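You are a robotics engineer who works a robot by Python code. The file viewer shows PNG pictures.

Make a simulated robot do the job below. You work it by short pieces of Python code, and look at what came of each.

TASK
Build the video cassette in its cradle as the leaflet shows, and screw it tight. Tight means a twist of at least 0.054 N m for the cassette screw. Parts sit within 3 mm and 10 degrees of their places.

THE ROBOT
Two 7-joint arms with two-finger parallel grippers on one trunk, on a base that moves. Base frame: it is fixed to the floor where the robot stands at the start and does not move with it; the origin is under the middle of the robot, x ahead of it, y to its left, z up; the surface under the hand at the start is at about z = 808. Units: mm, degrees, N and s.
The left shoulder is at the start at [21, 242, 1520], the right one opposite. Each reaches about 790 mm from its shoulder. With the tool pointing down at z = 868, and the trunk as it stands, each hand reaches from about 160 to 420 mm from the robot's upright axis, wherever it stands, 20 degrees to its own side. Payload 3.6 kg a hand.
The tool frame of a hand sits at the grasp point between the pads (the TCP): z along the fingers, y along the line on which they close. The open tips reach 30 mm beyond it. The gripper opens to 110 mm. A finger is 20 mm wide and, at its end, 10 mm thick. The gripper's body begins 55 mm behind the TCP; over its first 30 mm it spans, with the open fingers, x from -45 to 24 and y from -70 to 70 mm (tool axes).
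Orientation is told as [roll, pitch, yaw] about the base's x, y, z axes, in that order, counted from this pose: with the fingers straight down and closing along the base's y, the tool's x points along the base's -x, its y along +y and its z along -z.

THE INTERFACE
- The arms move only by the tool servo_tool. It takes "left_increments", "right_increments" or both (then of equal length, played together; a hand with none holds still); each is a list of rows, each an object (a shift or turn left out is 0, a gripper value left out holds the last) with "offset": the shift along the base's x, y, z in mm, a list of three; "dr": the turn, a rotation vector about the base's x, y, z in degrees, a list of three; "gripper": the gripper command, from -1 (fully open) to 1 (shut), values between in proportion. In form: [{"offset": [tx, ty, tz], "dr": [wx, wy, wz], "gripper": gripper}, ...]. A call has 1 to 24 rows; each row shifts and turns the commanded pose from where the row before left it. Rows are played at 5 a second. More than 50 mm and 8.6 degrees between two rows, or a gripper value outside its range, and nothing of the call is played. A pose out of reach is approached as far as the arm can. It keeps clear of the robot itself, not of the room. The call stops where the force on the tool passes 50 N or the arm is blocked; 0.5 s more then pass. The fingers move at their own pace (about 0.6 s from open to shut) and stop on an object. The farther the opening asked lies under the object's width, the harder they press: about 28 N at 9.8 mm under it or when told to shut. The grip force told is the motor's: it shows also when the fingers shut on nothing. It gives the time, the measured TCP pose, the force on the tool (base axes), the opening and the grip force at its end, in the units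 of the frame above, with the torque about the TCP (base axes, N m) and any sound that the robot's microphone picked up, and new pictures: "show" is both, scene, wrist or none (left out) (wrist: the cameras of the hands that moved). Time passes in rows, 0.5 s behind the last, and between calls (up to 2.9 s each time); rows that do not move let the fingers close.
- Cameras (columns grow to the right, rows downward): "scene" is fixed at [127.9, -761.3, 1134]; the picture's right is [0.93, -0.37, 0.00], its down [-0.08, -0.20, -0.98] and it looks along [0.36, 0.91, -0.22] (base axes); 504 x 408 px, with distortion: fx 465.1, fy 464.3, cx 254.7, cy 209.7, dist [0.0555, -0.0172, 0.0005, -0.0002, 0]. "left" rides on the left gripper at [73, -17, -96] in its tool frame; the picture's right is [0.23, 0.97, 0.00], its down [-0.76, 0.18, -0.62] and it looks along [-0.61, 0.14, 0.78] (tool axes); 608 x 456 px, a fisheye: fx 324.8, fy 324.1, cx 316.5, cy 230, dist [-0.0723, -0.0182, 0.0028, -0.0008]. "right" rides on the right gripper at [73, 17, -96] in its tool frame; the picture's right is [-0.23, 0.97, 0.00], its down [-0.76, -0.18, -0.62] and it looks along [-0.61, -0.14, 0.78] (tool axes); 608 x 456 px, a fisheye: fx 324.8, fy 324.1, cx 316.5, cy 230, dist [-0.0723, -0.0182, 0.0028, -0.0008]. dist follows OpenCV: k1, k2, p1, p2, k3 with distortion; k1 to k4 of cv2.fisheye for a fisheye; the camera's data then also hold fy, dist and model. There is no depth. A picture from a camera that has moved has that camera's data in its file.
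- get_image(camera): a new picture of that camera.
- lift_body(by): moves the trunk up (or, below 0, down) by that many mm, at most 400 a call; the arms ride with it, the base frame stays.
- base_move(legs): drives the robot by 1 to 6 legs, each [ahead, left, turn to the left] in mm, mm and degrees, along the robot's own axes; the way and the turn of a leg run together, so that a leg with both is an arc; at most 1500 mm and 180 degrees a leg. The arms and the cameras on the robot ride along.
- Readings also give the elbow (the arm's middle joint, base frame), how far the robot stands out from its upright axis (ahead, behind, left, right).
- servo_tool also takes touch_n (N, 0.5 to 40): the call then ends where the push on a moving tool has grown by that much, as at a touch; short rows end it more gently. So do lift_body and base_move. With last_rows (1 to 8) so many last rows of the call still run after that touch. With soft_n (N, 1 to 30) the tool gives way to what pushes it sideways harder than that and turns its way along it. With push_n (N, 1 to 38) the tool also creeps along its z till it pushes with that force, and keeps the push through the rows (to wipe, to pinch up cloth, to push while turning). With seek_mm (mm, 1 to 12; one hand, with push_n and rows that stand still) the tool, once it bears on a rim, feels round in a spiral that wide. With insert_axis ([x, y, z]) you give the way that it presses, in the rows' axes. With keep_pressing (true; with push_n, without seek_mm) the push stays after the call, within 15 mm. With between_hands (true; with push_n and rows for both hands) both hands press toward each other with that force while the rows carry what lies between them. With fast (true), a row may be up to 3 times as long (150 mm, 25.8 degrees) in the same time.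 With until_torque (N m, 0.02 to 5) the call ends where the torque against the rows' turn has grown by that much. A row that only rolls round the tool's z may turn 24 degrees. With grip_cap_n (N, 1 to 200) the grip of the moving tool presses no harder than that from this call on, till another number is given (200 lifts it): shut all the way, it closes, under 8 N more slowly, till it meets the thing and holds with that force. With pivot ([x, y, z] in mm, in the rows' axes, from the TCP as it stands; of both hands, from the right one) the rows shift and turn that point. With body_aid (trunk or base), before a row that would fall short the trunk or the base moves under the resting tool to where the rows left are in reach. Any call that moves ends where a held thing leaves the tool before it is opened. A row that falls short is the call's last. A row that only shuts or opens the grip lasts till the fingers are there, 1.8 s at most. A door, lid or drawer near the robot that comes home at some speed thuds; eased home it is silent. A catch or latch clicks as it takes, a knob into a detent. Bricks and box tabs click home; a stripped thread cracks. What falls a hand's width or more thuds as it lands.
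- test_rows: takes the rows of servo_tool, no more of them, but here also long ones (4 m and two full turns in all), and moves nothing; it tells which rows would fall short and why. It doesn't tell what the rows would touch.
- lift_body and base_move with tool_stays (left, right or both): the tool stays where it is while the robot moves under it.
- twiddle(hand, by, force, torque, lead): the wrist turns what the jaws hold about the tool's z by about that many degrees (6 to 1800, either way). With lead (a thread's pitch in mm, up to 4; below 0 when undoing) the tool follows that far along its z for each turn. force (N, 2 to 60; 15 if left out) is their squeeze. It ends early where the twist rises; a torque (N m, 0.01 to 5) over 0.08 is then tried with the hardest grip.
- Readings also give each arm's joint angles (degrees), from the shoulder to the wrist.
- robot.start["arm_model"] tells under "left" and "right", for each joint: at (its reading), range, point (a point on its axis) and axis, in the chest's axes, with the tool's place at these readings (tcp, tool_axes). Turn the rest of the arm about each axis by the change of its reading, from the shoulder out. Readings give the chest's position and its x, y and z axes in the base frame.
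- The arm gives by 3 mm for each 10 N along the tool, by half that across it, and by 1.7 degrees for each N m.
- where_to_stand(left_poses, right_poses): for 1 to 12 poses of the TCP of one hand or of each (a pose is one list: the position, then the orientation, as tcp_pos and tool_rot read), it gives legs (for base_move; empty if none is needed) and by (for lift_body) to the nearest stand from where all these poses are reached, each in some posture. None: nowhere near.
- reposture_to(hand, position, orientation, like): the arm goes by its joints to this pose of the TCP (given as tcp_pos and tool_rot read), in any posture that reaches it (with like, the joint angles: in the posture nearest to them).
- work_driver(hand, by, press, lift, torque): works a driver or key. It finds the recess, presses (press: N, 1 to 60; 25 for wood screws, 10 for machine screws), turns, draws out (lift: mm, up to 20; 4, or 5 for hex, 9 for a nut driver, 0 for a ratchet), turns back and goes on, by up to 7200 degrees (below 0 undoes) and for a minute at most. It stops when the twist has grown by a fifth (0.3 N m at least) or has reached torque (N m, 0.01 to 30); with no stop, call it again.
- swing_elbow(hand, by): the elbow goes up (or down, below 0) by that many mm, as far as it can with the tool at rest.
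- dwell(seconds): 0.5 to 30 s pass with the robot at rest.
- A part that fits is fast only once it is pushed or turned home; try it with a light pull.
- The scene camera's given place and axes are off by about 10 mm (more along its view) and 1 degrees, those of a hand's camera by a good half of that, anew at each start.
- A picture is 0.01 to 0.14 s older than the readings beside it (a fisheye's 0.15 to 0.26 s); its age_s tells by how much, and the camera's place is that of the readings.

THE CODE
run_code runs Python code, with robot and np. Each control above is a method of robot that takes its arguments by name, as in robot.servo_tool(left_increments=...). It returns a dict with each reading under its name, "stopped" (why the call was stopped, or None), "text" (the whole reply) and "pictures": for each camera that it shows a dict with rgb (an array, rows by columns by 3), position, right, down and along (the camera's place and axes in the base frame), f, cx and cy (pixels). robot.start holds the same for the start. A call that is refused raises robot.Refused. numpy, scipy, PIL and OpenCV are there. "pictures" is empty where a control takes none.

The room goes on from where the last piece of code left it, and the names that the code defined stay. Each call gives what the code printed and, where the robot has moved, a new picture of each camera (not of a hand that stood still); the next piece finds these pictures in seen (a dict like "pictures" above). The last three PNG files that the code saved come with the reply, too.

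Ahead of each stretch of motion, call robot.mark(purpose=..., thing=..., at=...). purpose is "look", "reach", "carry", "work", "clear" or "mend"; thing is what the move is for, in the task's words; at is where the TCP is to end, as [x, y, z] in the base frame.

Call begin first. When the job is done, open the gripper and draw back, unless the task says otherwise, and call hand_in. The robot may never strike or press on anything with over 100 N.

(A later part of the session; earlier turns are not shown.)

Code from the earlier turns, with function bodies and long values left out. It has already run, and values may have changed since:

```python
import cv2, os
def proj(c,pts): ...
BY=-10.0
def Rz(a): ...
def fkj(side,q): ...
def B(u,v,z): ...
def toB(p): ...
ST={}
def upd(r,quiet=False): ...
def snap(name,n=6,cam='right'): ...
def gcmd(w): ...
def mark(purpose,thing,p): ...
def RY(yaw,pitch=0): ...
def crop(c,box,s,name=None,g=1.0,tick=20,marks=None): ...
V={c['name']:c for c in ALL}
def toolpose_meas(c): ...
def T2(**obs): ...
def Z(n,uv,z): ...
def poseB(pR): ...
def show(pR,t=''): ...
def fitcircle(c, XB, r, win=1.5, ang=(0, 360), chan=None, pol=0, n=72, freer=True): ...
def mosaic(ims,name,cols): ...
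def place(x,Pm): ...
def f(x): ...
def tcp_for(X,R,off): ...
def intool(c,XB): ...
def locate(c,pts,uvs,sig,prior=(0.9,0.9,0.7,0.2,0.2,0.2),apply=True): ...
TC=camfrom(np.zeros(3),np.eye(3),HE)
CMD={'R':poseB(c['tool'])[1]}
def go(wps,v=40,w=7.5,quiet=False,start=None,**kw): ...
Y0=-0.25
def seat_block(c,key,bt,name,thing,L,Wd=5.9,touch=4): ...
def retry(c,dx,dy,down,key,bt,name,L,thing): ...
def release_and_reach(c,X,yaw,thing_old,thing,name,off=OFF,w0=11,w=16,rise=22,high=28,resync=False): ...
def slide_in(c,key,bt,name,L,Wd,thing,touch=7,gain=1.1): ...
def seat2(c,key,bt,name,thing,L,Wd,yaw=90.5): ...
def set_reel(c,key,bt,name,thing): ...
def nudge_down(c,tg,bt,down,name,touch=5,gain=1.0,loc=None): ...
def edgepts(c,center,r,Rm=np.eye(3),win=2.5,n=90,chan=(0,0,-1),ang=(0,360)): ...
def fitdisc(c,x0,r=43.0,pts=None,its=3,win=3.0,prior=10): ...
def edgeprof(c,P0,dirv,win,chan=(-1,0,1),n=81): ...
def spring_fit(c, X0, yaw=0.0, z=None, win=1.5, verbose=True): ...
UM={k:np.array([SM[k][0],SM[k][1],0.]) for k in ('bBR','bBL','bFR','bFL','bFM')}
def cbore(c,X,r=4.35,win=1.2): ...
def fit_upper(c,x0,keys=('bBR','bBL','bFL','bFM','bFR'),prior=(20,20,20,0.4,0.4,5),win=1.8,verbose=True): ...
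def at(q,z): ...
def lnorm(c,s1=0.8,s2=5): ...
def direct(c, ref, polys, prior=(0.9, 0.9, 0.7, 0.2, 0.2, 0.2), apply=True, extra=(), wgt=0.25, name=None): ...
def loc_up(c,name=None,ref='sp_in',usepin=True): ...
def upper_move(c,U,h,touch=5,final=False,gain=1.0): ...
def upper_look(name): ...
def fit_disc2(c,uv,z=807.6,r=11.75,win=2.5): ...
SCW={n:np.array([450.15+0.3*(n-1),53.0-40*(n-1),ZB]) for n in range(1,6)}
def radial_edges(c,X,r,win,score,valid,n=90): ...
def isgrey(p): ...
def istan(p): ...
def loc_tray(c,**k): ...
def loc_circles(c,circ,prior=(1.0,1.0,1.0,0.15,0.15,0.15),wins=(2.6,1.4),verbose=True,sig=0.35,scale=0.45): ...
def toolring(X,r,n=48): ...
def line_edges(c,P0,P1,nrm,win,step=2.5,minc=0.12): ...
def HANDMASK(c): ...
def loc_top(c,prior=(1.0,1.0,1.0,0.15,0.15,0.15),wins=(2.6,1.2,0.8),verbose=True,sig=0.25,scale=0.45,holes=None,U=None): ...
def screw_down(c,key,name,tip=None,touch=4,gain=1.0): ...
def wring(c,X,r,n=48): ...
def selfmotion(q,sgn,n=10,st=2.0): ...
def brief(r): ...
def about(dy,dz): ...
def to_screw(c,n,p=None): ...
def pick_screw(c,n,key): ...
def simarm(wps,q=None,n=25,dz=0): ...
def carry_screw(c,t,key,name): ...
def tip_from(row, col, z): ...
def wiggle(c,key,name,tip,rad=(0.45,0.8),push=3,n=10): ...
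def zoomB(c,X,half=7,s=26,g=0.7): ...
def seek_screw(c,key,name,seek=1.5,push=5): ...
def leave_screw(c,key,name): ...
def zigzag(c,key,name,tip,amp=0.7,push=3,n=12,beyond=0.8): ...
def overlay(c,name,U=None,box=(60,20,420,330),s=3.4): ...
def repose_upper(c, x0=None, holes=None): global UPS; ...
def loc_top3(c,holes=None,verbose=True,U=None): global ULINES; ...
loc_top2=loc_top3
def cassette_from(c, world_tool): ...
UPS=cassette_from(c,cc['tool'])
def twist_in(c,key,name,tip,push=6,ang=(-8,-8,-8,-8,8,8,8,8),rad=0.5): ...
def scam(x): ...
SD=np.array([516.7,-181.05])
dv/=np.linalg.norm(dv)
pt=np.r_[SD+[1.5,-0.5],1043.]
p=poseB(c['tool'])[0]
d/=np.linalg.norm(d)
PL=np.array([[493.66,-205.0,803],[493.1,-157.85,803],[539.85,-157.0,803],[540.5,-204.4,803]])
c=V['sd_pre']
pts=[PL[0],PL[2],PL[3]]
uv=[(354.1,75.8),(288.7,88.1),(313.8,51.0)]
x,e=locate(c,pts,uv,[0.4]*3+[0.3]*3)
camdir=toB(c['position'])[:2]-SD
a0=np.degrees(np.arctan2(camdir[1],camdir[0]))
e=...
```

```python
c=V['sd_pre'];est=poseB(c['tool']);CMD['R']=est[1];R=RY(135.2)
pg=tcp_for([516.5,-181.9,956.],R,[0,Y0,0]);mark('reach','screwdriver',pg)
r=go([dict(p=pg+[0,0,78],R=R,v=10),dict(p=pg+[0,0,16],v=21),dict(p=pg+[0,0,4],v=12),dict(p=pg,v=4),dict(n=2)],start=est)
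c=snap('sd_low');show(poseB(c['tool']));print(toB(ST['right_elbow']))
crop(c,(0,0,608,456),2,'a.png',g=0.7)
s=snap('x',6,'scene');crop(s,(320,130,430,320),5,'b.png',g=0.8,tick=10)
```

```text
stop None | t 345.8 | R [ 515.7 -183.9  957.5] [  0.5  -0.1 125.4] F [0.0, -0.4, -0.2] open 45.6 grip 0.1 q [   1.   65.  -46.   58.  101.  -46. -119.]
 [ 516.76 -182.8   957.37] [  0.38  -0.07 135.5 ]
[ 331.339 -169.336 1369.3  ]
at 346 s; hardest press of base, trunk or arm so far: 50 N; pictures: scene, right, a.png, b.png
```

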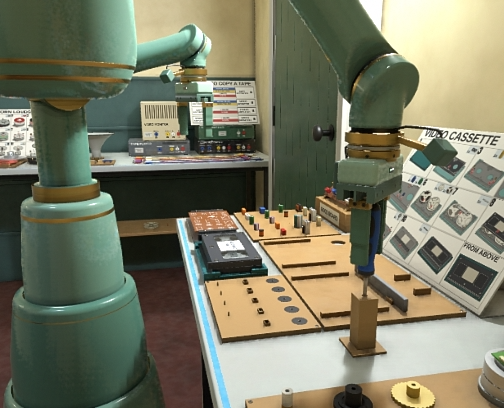

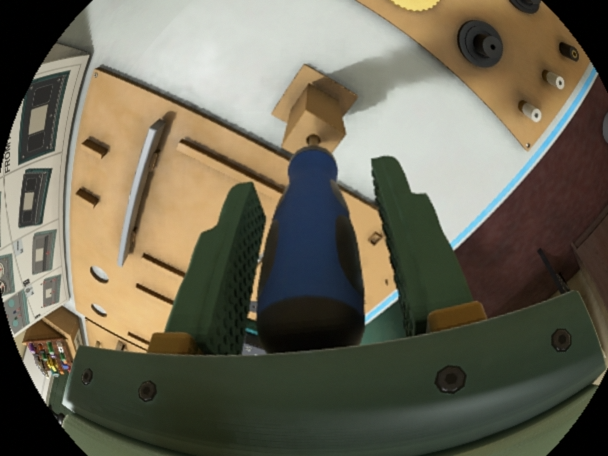

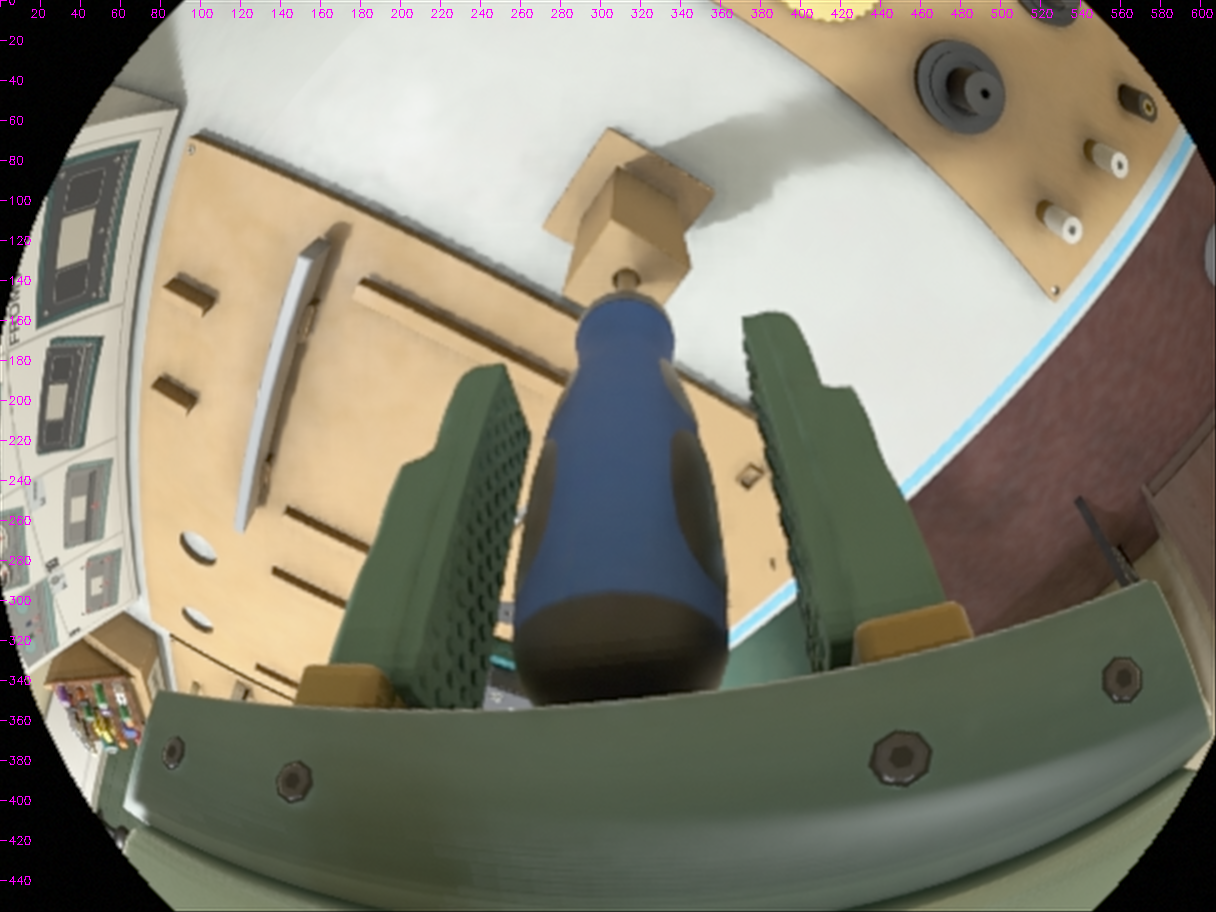

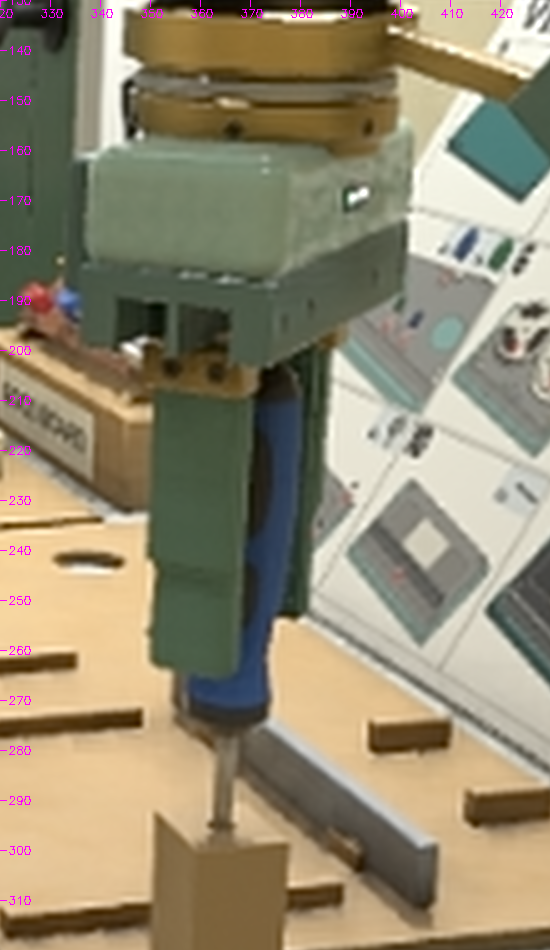

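```python
c=V['sd_low']
crop(c,(265,55,365,190),8,'a.png',g=0.6,tick=10)
PT=np.array([[529.49,-193.8,873],[504.18,-194.29,873],[529.07,-168.06,873]])
print(np.round(proj(c,np.r_[PL[[0,2,3]],PT]@Rz(BY).T),1))
def handle_axis(c,zc=None,zl=None):
    est=poseB(c['tool']);camdir=toB(c['position'])[:2]-est[0][:2];a0=np.degrees(np.arctan2(camdir[1],camdir[0]));o=toB(c['position']);out=[]
    for zt,r0,ch,w in ((zc,13.2,(-1,0,1),70),(zl,10.78,(1,0,-1),75)):
        X=est[0]+est[1]@np.array([0,0,zt]);X,rr,e=fitcircle(c,X,r0,2.5,ang=(a0-w,a0+w),chan=ch,pol=1);X2,r2,e2=fitcircle(c,X,r0,1.0,ang=(a0-w,a0+w),chan=ch,pol=1,freer=False)
        print(np.round(intool(c,X),2),round(rr,2),round(e,2),'fixed r',np.round(intool(c,X2),2),round(e2,2));out.append(intool(c,X2))
    return out
handle_axis(c,957.4-994,957.4-909)
```

```text
[[358.   96.7]
 [271.5 114.8]
 [304.4  64.5]
 [306.5 110. ]
 [346.1 133.2]
 [282.3 146.8]]
[  0.82  -0.56 -36.6 ] 13.22 0.07 fixed r [  0.86  -0.54 -36.6 ] 0.08
[-1.76 -2.02 48.39] 10.97 0.12 fixed r [-1.48 -1.98 48.39] 0.14
at 346 s; hardest press of base, trunk or arm so far: 50 N; pictures: a.png
```

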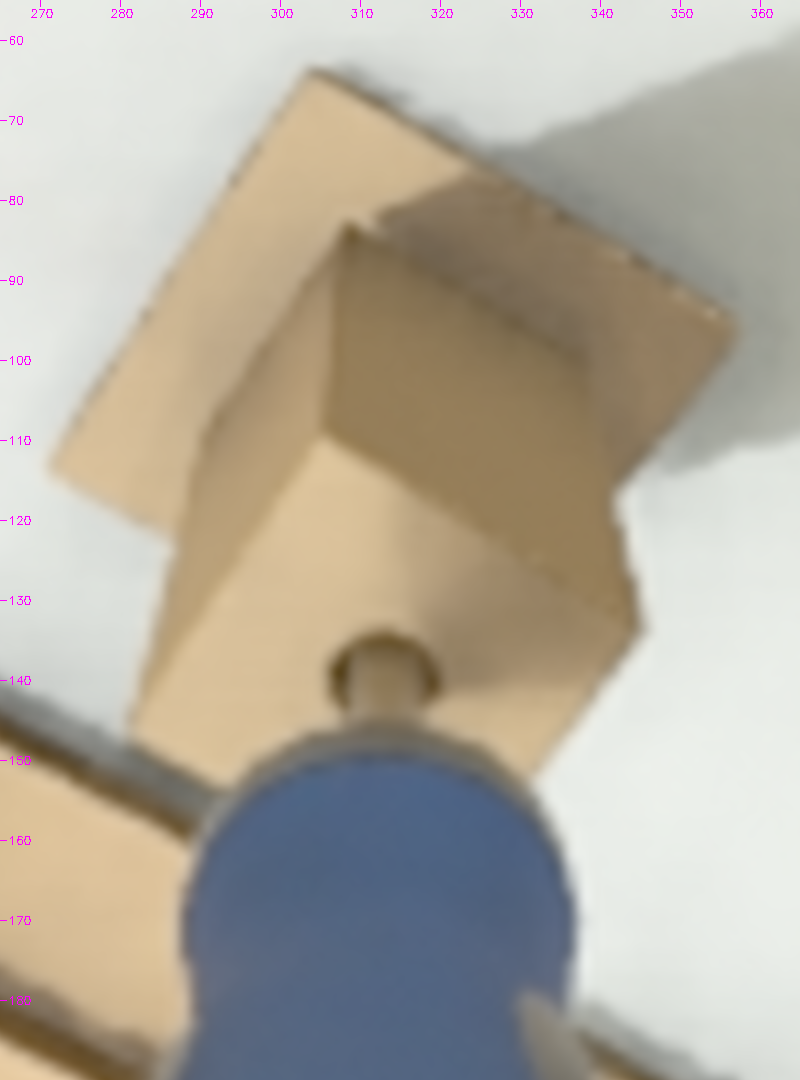

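```python
c=V['sd_low']
PLs=np.array([Z('sd_pre',q,803) for q in [(354.1,75.8),(288.7,88.1),(313.8,51.0)]])
x,e=locate(c,list(PLs)+list(PT),[(357.3,95.5),(270.8,113.3),(303.8,63.5),(305.5,109),(345.8,133.5),(280.8,146.5)],[0.4]*6);print(np.round(x,2),np.round(e,1));show(poseB(c['tool']))
Xh,rr,e=fitcircle(c,[516.6,-181.2,873],3.75,1.2,ang=(-45-120,-45+120),chan=(1,1,1),pol=1);print('holder hole',np.round(Xh,2),rr,e,np.round(intool(c,Xh),2));HOLD=Xh.copy()
zt=poseB(c['tool'])[0][2]
for zc,zl in ((993,907),(994,909),(995,911)):
    o=handle_axis(c,zt-zc,zt-zl);est=poseB(c['tool']);print('  ->',[np.round(est[0]+est[1]@a,2) for a in o])
```

```text
[ 0.29  1.36 -0.17  0.16  0.04  0.04] [[ 0.3  0.9]
 [ 0.   0.1]
 [-0.2 -0.4]
 [-0.   0.5]
 [-0.4 -0.7]
 [ 0.3 -0.1]]
 [ 516.1 -182.8  956.5] [  0.32  -0.23 135.54]
holder hole [ 516.26 -180.72  873.  ] 3.8517175803230295 0.0628228901021481 [-1.03 -2.07 83.49]
[  0.74  -0.57 -36.51] 13.24 0.07 fixed r [  0.78  -0.54 -36.51] 0.08
[-2.35 -2.17 49.49] 11.08 0.12 fixed r [-1.96 -2.07 49.49] 0.16
  -> [array([ 517.29, -182.92,  993.  ]), array([ 515.82, -180.02,  907.  ])]
[  2.2   -0.19 -37.51] 12.95 0.08 fixed r [  1.91  -0.25 -37.51] 0.08
[-1.34 -1.94 47.49] 10.97 0.13 fixed r [-1.09 -1.87 47.49] 0.13
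  -> [array([ 517.9 , -183.92,  994.  ]), array([ 516.32, -180.77,  909.  ])]
[  3.66   0.19 -38.52] 12.64 0.07 fixed r [  3.07   0.03 -38.52] 0.12
[-0.19 -1.62 45.49] 10.72 0.12 fixed r [-0.29 -1.64 45.49] 0.12
  -> [array([ 518.54, -184.93,  995.  ]), array([ 516.74, -181.49,  911.  ])]
at 346 s; hardest press of base, trunk or arm so far: 50 N; pictures: none, as the robot has not moved
```

```python
c=V['sd_low'];est=poseB(c['tool']);CMD['R']=est[1];R=RY(135.4)
pg=tcp_for([516.3,-181.2,956.],R,[0,Y0,0]);print(pg-est[0]);mark('reach','screwdriver',pg)
r=go([dict(p=pg,R=R),dict(n=1),dict(g=1.0),dict(n=1)],start=est,grip_cap_n=200)
c=snap('sd_grip');show(poseB(c['tool']));print(ST['right_ft_force'],ST['right_torque'])
crop(c,(230,55,400,360),3.5,'b.png',g=0.6)
assert 22<ST['right_opening']<30
mark('carry','screwdriver',place(UPS,UM['bBR'])+[0,0,160])
r=go([dict(p=pg+[0,0,5],v=5),dict(p=pg+[0,0,17],v=12),dict(p=pg+[0,0,72],v=19),dict(p=pg+[0,0,86],v=14),dict(n=1)],start=(pg,R))
c=snap('sd_up');show(poseB(c['tool']));print(ST['right_ft_force'],ST['right_torque'])
crop(c,(280,70,350,180),9,'a.png',g=0.7,tick=10)
s=snap('x',8,'scene');crop(s,(335,130,405,310),6,'c.png',g=0.8,tick=10)
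```

```text
[ 0.021  1.426 -0.495]
stop None | t 347.2 | R [ 515.  -183.1  956.8] [  0.1   0.2 124.9] F [0.4, -0.7, 0.5] open 27.9 grip 27.9 q [   1.   65.  -46.   58.  100.  -46. -118.]
 [ 516.2  -181.89  956.73] [  0.16   0.19 134.91]
[0.4, -0.7, 0.5] [0.02, -0.02, 0.0]
stop None | t 348.7 | R [ 515.6 -182.1 1042.8] [  0.1   0.3 124.9] F [0.2, -0.3, -0.4] open 27.9 grip 28.0 q [  -6.   84.  -46.   80.  104.  -43. -108.]
 [ 515.52 -181.1  1042.54] [  0.14   0.24 134.96]
[0.2, -0.3, -0.4] [0.01, 0.01, 0.02]
at 349 s; hardest press of base, trunk or arm so far: 50 N; pictures: scene, right, b.png, a.png, c.png
```

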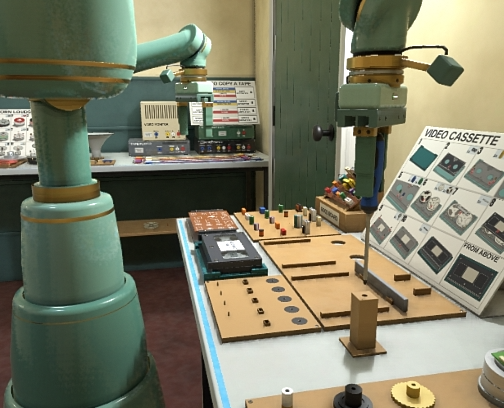

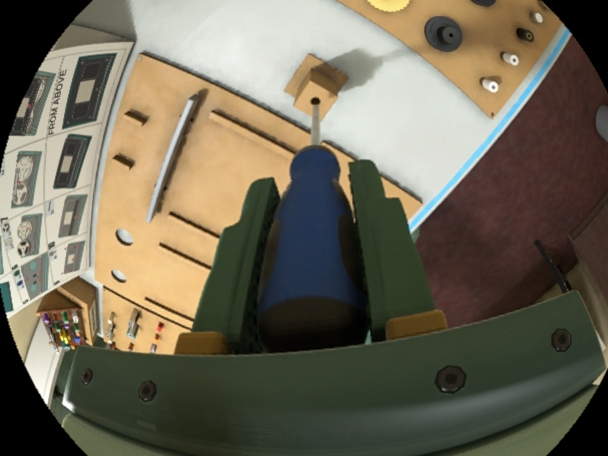

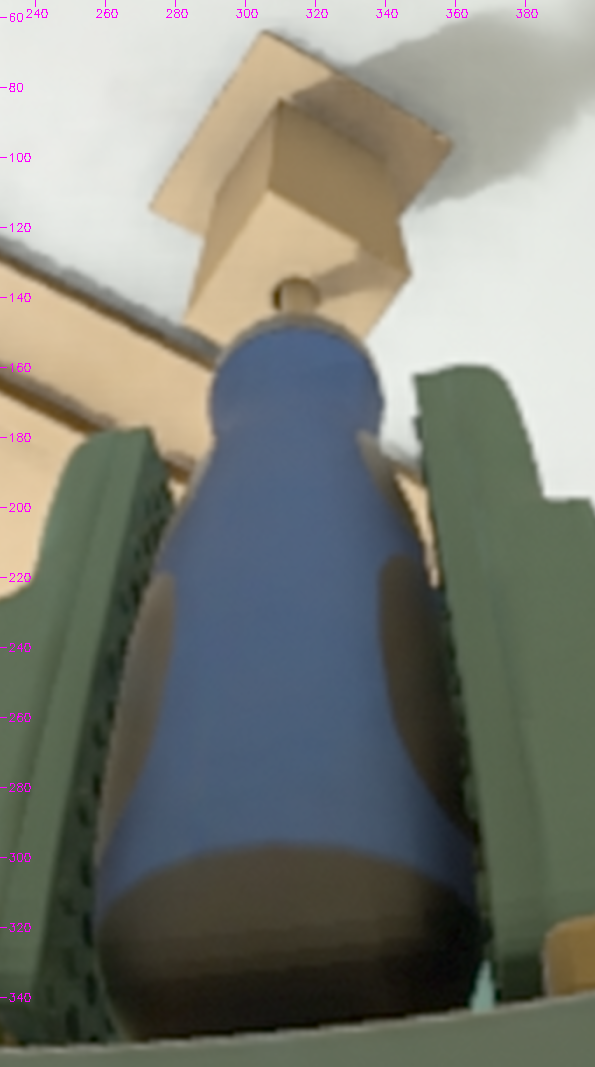

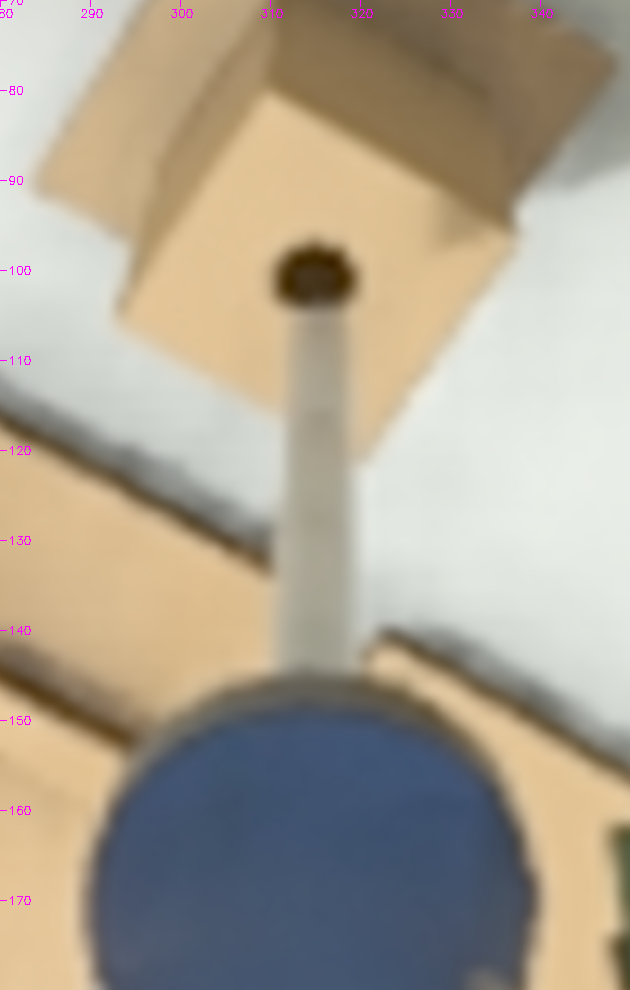

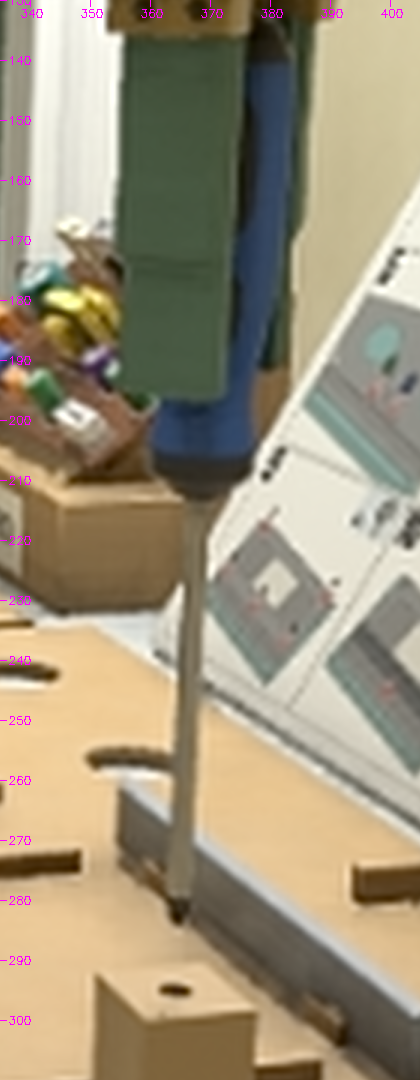

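```python
c=V['sd_up']
PTs=np.array([Z('sd_low',q,873) for q in [(305.5,109),(345.8,133.5),(280.8,146.5)]]);print(PTs)
cu=crop(c,(275,45,360,130),10,'a.png',g=0.7,tick=10)
x,e=locate(c,list(PTs)+[HOLD,PLs[0],PLs[1]],[(309.8,80),(337.7,96),(292.7,105.2),(314.9,100.6),(348.8,77.2),(283.3,90.5)],[0.4]*6);print(np.round(x,2),np.round(e,1));show(poseB(c['tool']))
for z in (50,100,148,154): print(z,np.round(proj(TC,np.array([0,0,z*1.])),1),np.round(proj(TC,np.array([0,-1,z*1.])),1))
f=np.asarray(c['f32'],np.float32)
for row in (106,110,114,124,128,136,140,143):
    pr=cv2.resize(f[row:row+1,300:332],None,fx=10,fy=1,interpolation=cv2.INTER_CUBIC)[0];g=np.linalg.norm(np.gradient(pr,axis=0),axis=1);i=g[80:150].argmax()+80;j=g[160:240].argmax()+160;u=300+(i+j)/20-0.45
    print(row,round(u,2),round((j-i)/10,1))
sc=V['scn'];hp=proj(sc,B(*HOLD));print('hole predicted in scene',hp)
s=snap('x',12,'scene');crop(s,(350,265,380,305),22,'b.png',g=0.7,tick=5,marks=[(proj(sc,np.array([B(HOLD[0],HOLD[1],z) for z in (873,920)]))-hp+[364.2,295],(255,0,0))]+[([proj(sc,B(HOLD[0],HOLD[1],z))-hp+[364.2,295]],(0,255,0)) for z in (885,890,895)])
```

```text
[[ 529.64 -194.06  873.  ]
 [ 503.73 -194.07  873.  ]
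 [ 529.2  -167.91  873.  ]]
[ 0.5  -0.14  0.07 -0.13 -0.22  0.01] [[-0.  -0.6]
 [-0.   0.1]
 [-0.1  0.4]
 [ 0.2  0.4]
 [-0.3 -0.2]
 [ 0.1 -0.4]]
 [ 515.34 -182.55 1041.91] [  0.04   0.47 134.96]
50 [315.8 165.6] [313.6 166. ]
100 [316.5 127.6] [314.8 127.9]
148 [316.9 105.4] [315.6 105.6]
154 [317.  103.2] [315.7 103.4]
106 315.5 5.1
110 315.45 7.0
114 315.45 7.0
124 315.5 7.1
128 314.55 9.0
136 315.0 7.9
140 316.45 11.0
143 316.35 10.8
hole predicted in scene [362.452 295.581]
at 349 s; hardest press of base, trunk or arm so far: 50 N; pictures: a.png, b.png
```

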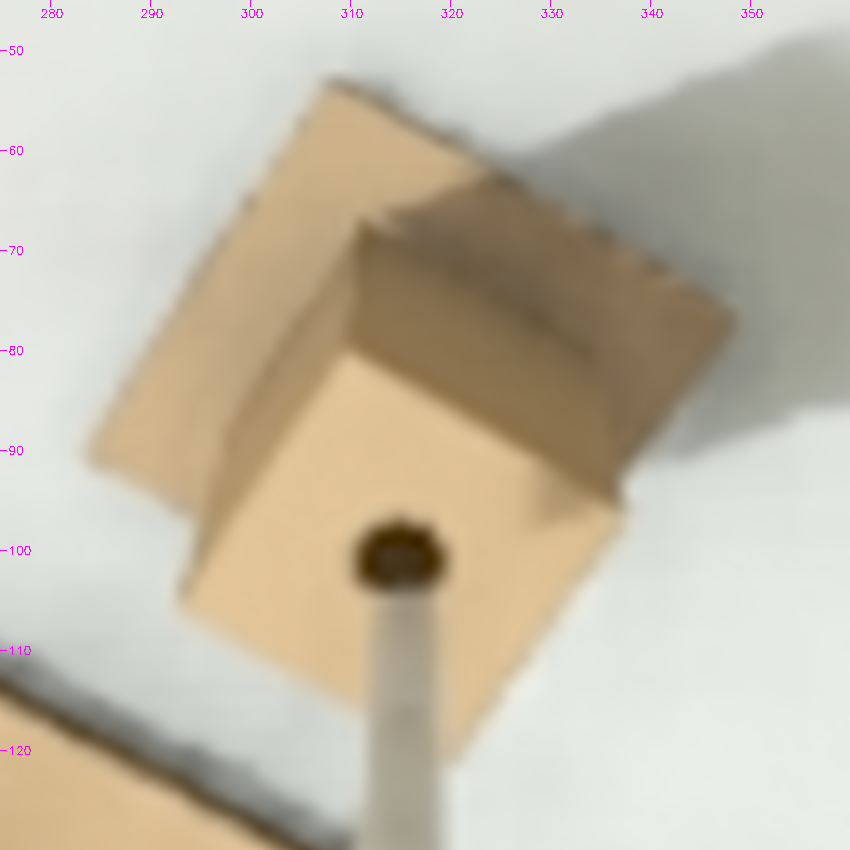

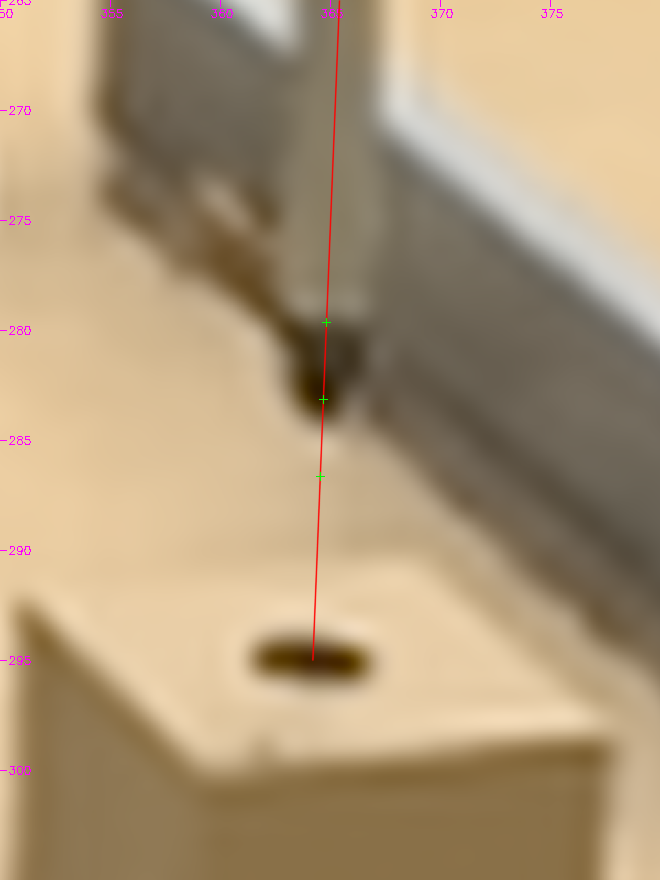

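```python
c=V['sd_up'];est=poseB(c['tool']);n_=np.array([dv[1],-dv[0],0])
xs_=np.linspace(-3,3,61);e_=[(est[0]+est[1]@[x,-1.1,153.9]-HOLD)@n_ for x in xs_];DT=np.array([np.interp(0,e_,xs_) if e_[0]<e_[-1] else np.interp(0,e_[::-1],xs_[::-1]),-1.1,153.9]);print(DT)
HEADZ=839.7
def drv_pose(key,yaw,h=5): return tcp_for(np.r_[place(UPS,UM[key])[:2],HEADZ+h],RY(yaw),DT)
def drv_look(name,key):
    c=snap(name);q=loc_top2(c,holes=[]);Hh=np.r_[place(UPS,UM[key])[:2],HEADZ];est=poseB(c['tool']);err=Hh-(est[0]+est[1]@DT);print('head minus tip',np.round(err,2),'elbow',np.round(fkj('right',ST['right_joint angles'])[2][3]),ST["right joints allow a turn about the tool's z of"])
    overlay(c,'a.png',box=(200,20,480,220),s=4.4)
    crop(c,(295,80,340,130),16,'b.png',g=0.7,tick=10,marks=[(wring(c,place(UPS,UM[key]),4.5),(255,0,0)),([proj(TC,DT)],(0,255,0))]);return c,err
CMD['R']=poseB(toolpose_meas(c))[1];p=est[0];R=RY(135);ph=drv_pose('bBR',135);mark('carry','screwdriver',ph);d=np.r_[(ph-p)[:2],0];d/=np.linalg.norm(d)
r=go([dict(p=p+10*d+[0,0,1],v=12),dict(p=p+36*d,v=27),dict(p=ph-30*d+[0,0,20],R=R,v=38),dict(p=ph-8*d+[0,0,10],v=25),dict(p=ph+[0,0,2],v=12),dict(p=ph,v=2),dict(n=2)],start=est)
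c,err=drv_look('d1','bBR')
```

```text
[ -1.574  -1.1   153.9  ]
stop None | t 351.6 | R [ 431.7   98.5 1000. ] [ -0.2   0.2 124.9] F [-0.3, -0.9, -1.2] open 27.9 grip 27.9 q [  5.  56. -51. 107.  61. -78. -42.]
loc [ 0.09  0.4   0.19  0.02 -0.   -0.09] 30 0 med 0.13
tool [432.05  99.16 999.32] [ -0.24   0.12 134.85]
head minus tip [-0.49  0.56 -5.72] elbow [  55. -487. -191.] [260.0, -140.0]
at 352 s; hardest press of base, trunk or arm so far: 50 N; pictures: scene, right, a.png, b.png
```

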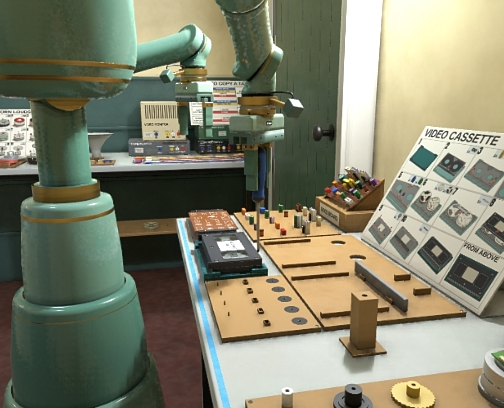

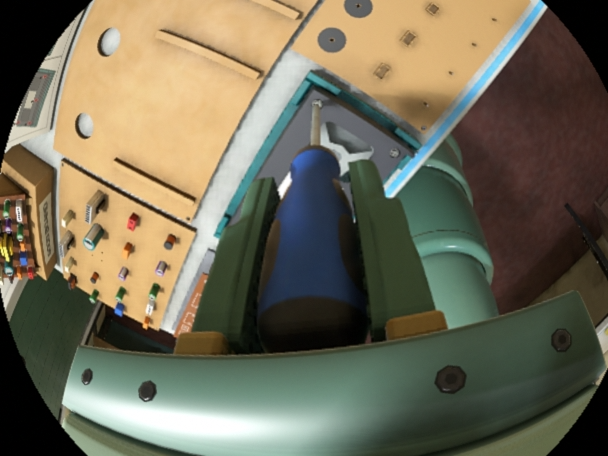

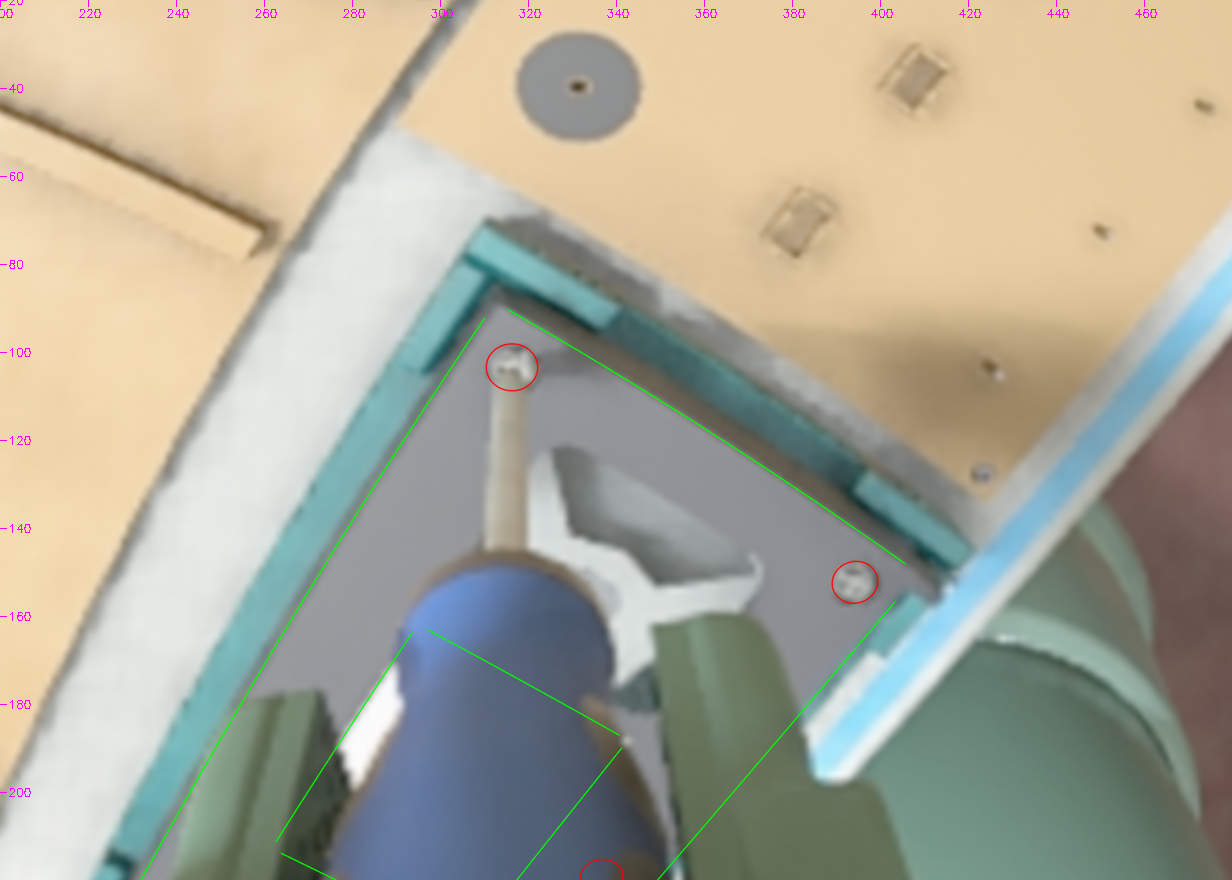

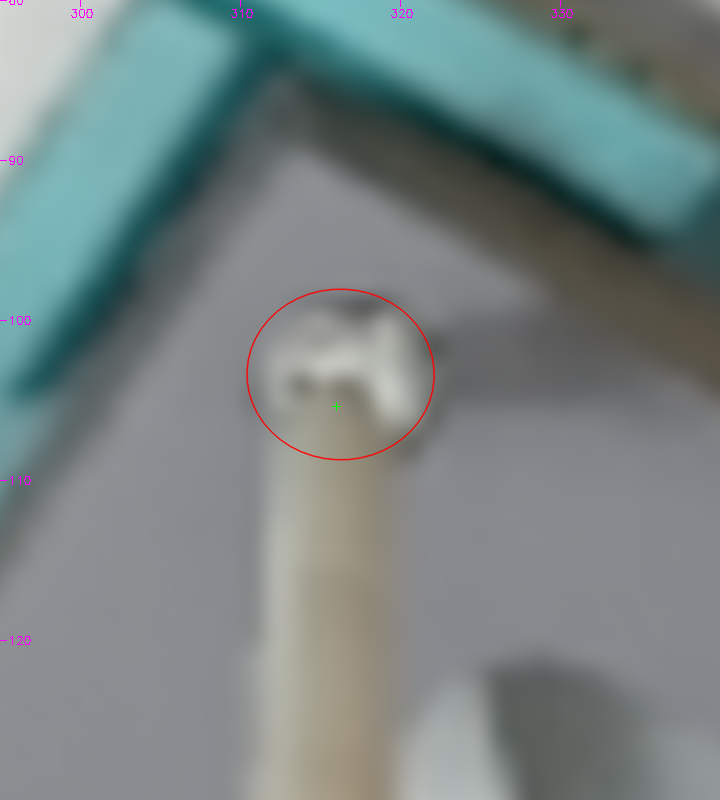

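```python
mark('work','screw',drv_pose('bBR',135,h=-4))
r=upd(robot.work_driver(hand='right',by=3600,press=10,lift=4,torque=0.075));brief(r)
c,err=drv_look('d1done','bBR')
s=snap('x',8,'scene');crop(s,(235,225,285,275),16,'c.png',g=0.7,tick=10)
```

```text
stop None | t 410.5 | R [428.7  97.2 995.5] [  -0.8   -0.3 -100.2] F [-0.9, 0.3, -0.1] open 27.1 grip 26.5 q [ -17.   20.   -3.  106.   52. -106.  156.]
['time: 410.5', 'right_tcp_pos: [439.1, 21.3, 995.5]', 'right_tool_rot: [-0.8, -0.3, -100.2]', 'right_ft_force: [-0.9, 0.3, -0.1]', 'right_torque: [-0.01, 0.02, 0.03]', 'right_opening: 27.1', 'right_finger_force: 26.5', 'right_joint angles: [-17.2, 20.3, -2.8, 105.6, 52.0, -105.6, 156.5]', 'right_elbow: [175.7, -84.1, 1228.9]', 'hardest press of base, trunk or arm so far: 50 N', 'stops so far: 2', 'turned: 604.0']
loc [ 1.94  0.15 -0.4   0.02 -0.06  0.13] 71 0 med 0.17
tool [430.37  97.75 994.44] [ -0.71  -0.31 -90.08]
head minus tip [ 4.53  6.48 -0.87] elbow [ -39. -349. -288.] [260.0, -140.0]
at 411 s; hardest press of base, trunk or arm so far: 50 N; pictures: scene, right, a.png, b.png, c.png
```

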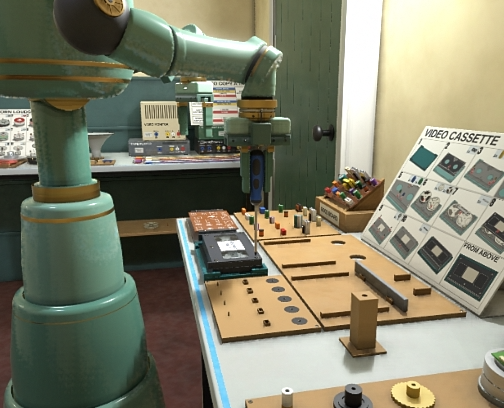

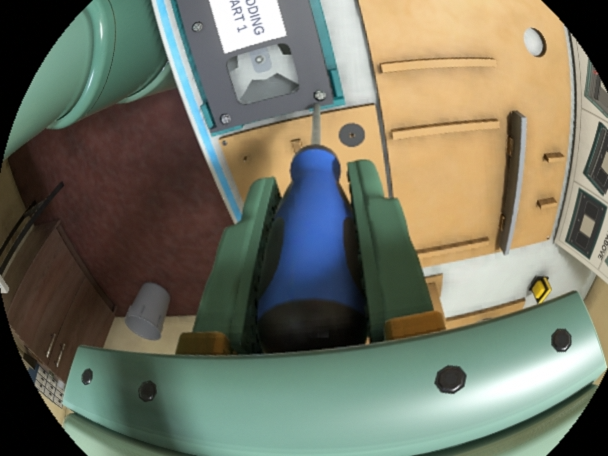

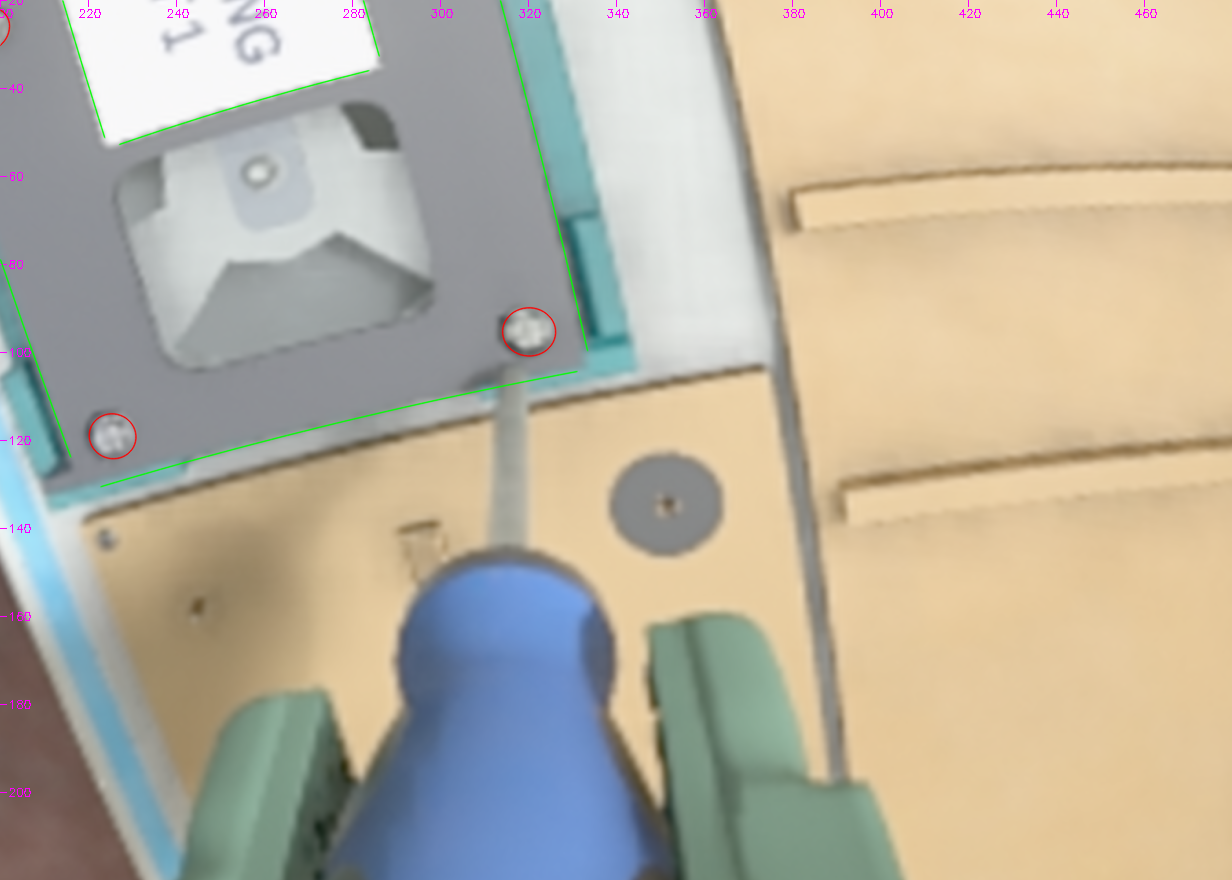

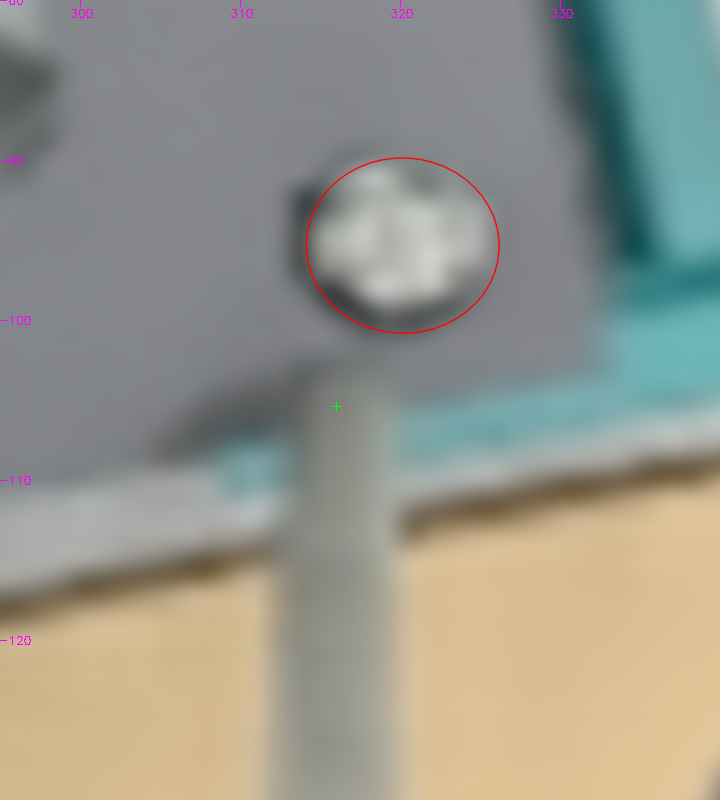

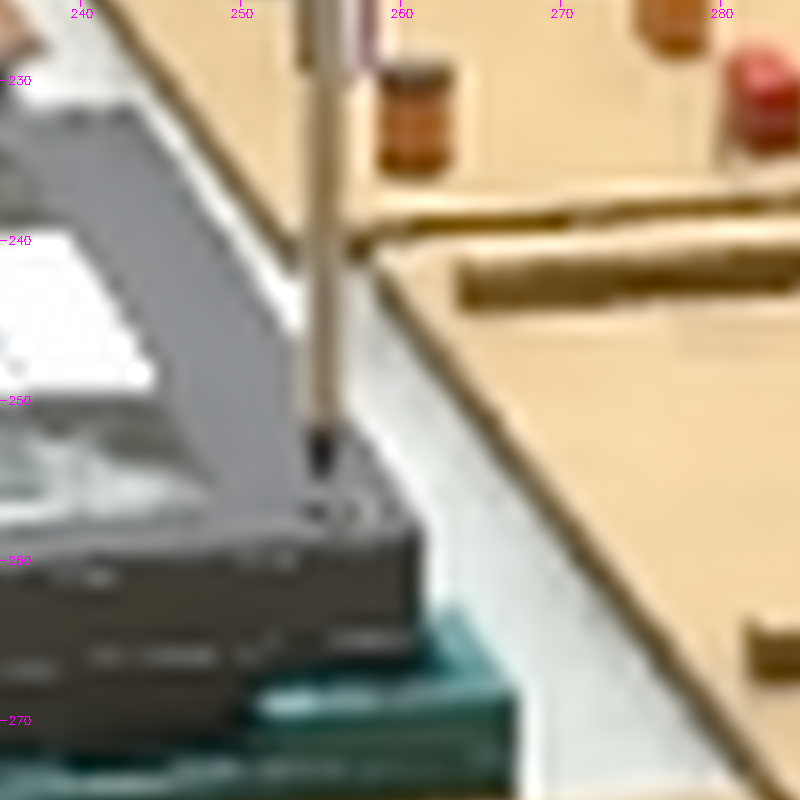

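```python
s=snap('x',24,'scene');SCV={'d1done':s}
a=crop(s,(208,250,226,266),34,None,g=0.8,tick=5);b=crop(s,(247,247,265,263),34,None,g=0.8,tick=5)
mosaic([a,b],'a.png',2)
c=V['d1done'];mosaic([zoomB(V[k],place(UPS,UM[h]),half=7,s=26,g=1.0) for k,h in (('lifted','bBR'),('d1','bBR'),('d1done','bBR'),('lifted','bFR'),('d1','bFR'),('d1done','bFR'))],'b.png',3)
mosaic([crop(V[k],(300,92,335,150),12,None,g=0.8,tick=10) for k in ('sd_up','d1','d1done')],'c.png',3)
print(r['text'][-700:]);print({k:v for k,v in r.items() if k not in ST or k in('turned','stopped')}.keys())
```

```text
, -2.9, -29.7, 95.0, 49.4, -130.9, 77.8]
left_elbow: [156.6, 495.0, 1219.6]
right_tcp_pos: [439.1, 21.3, 995.5]
right_tool_rot: [-0.8, -0.3, -100.2]
right_ft_force: [-0.9, 0.3, -0.1]
right_torque: [-0.01, 0.02, 0.03]
right_opening: 27.1
right_finger_force: 26.5
right_joint angles: [-17.2, 20.3, -2.8, 105.6, 52.0, -105.6, 156.5]
right_elbow: [175.7, -84.1, 1228.9]
trunk travel left (down, up): [-633.0, 131.0]
robot x, y, heading: [121.3, 266.3, 15.3]
stands out: [393.0, 297.0, 302.0, 411.0]
chest position: [122.9, 264.9, 1519.6]
chest axes: [[0.9657, 0.2597, -0.0041], [-0.2597, 0.9657, 0.0001], [0.004, 0.001, 1.0]]
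hardest press of base, trunk or arm so far: 50 N
stops so far: 2
turned: 604.0
dict_keys(['stopped', 'text', 'turned', 'pictures'])
at 411 s; hardest press of base, trunk or arm so far: 50 N; pictures: a.png, b.png, c.png
```

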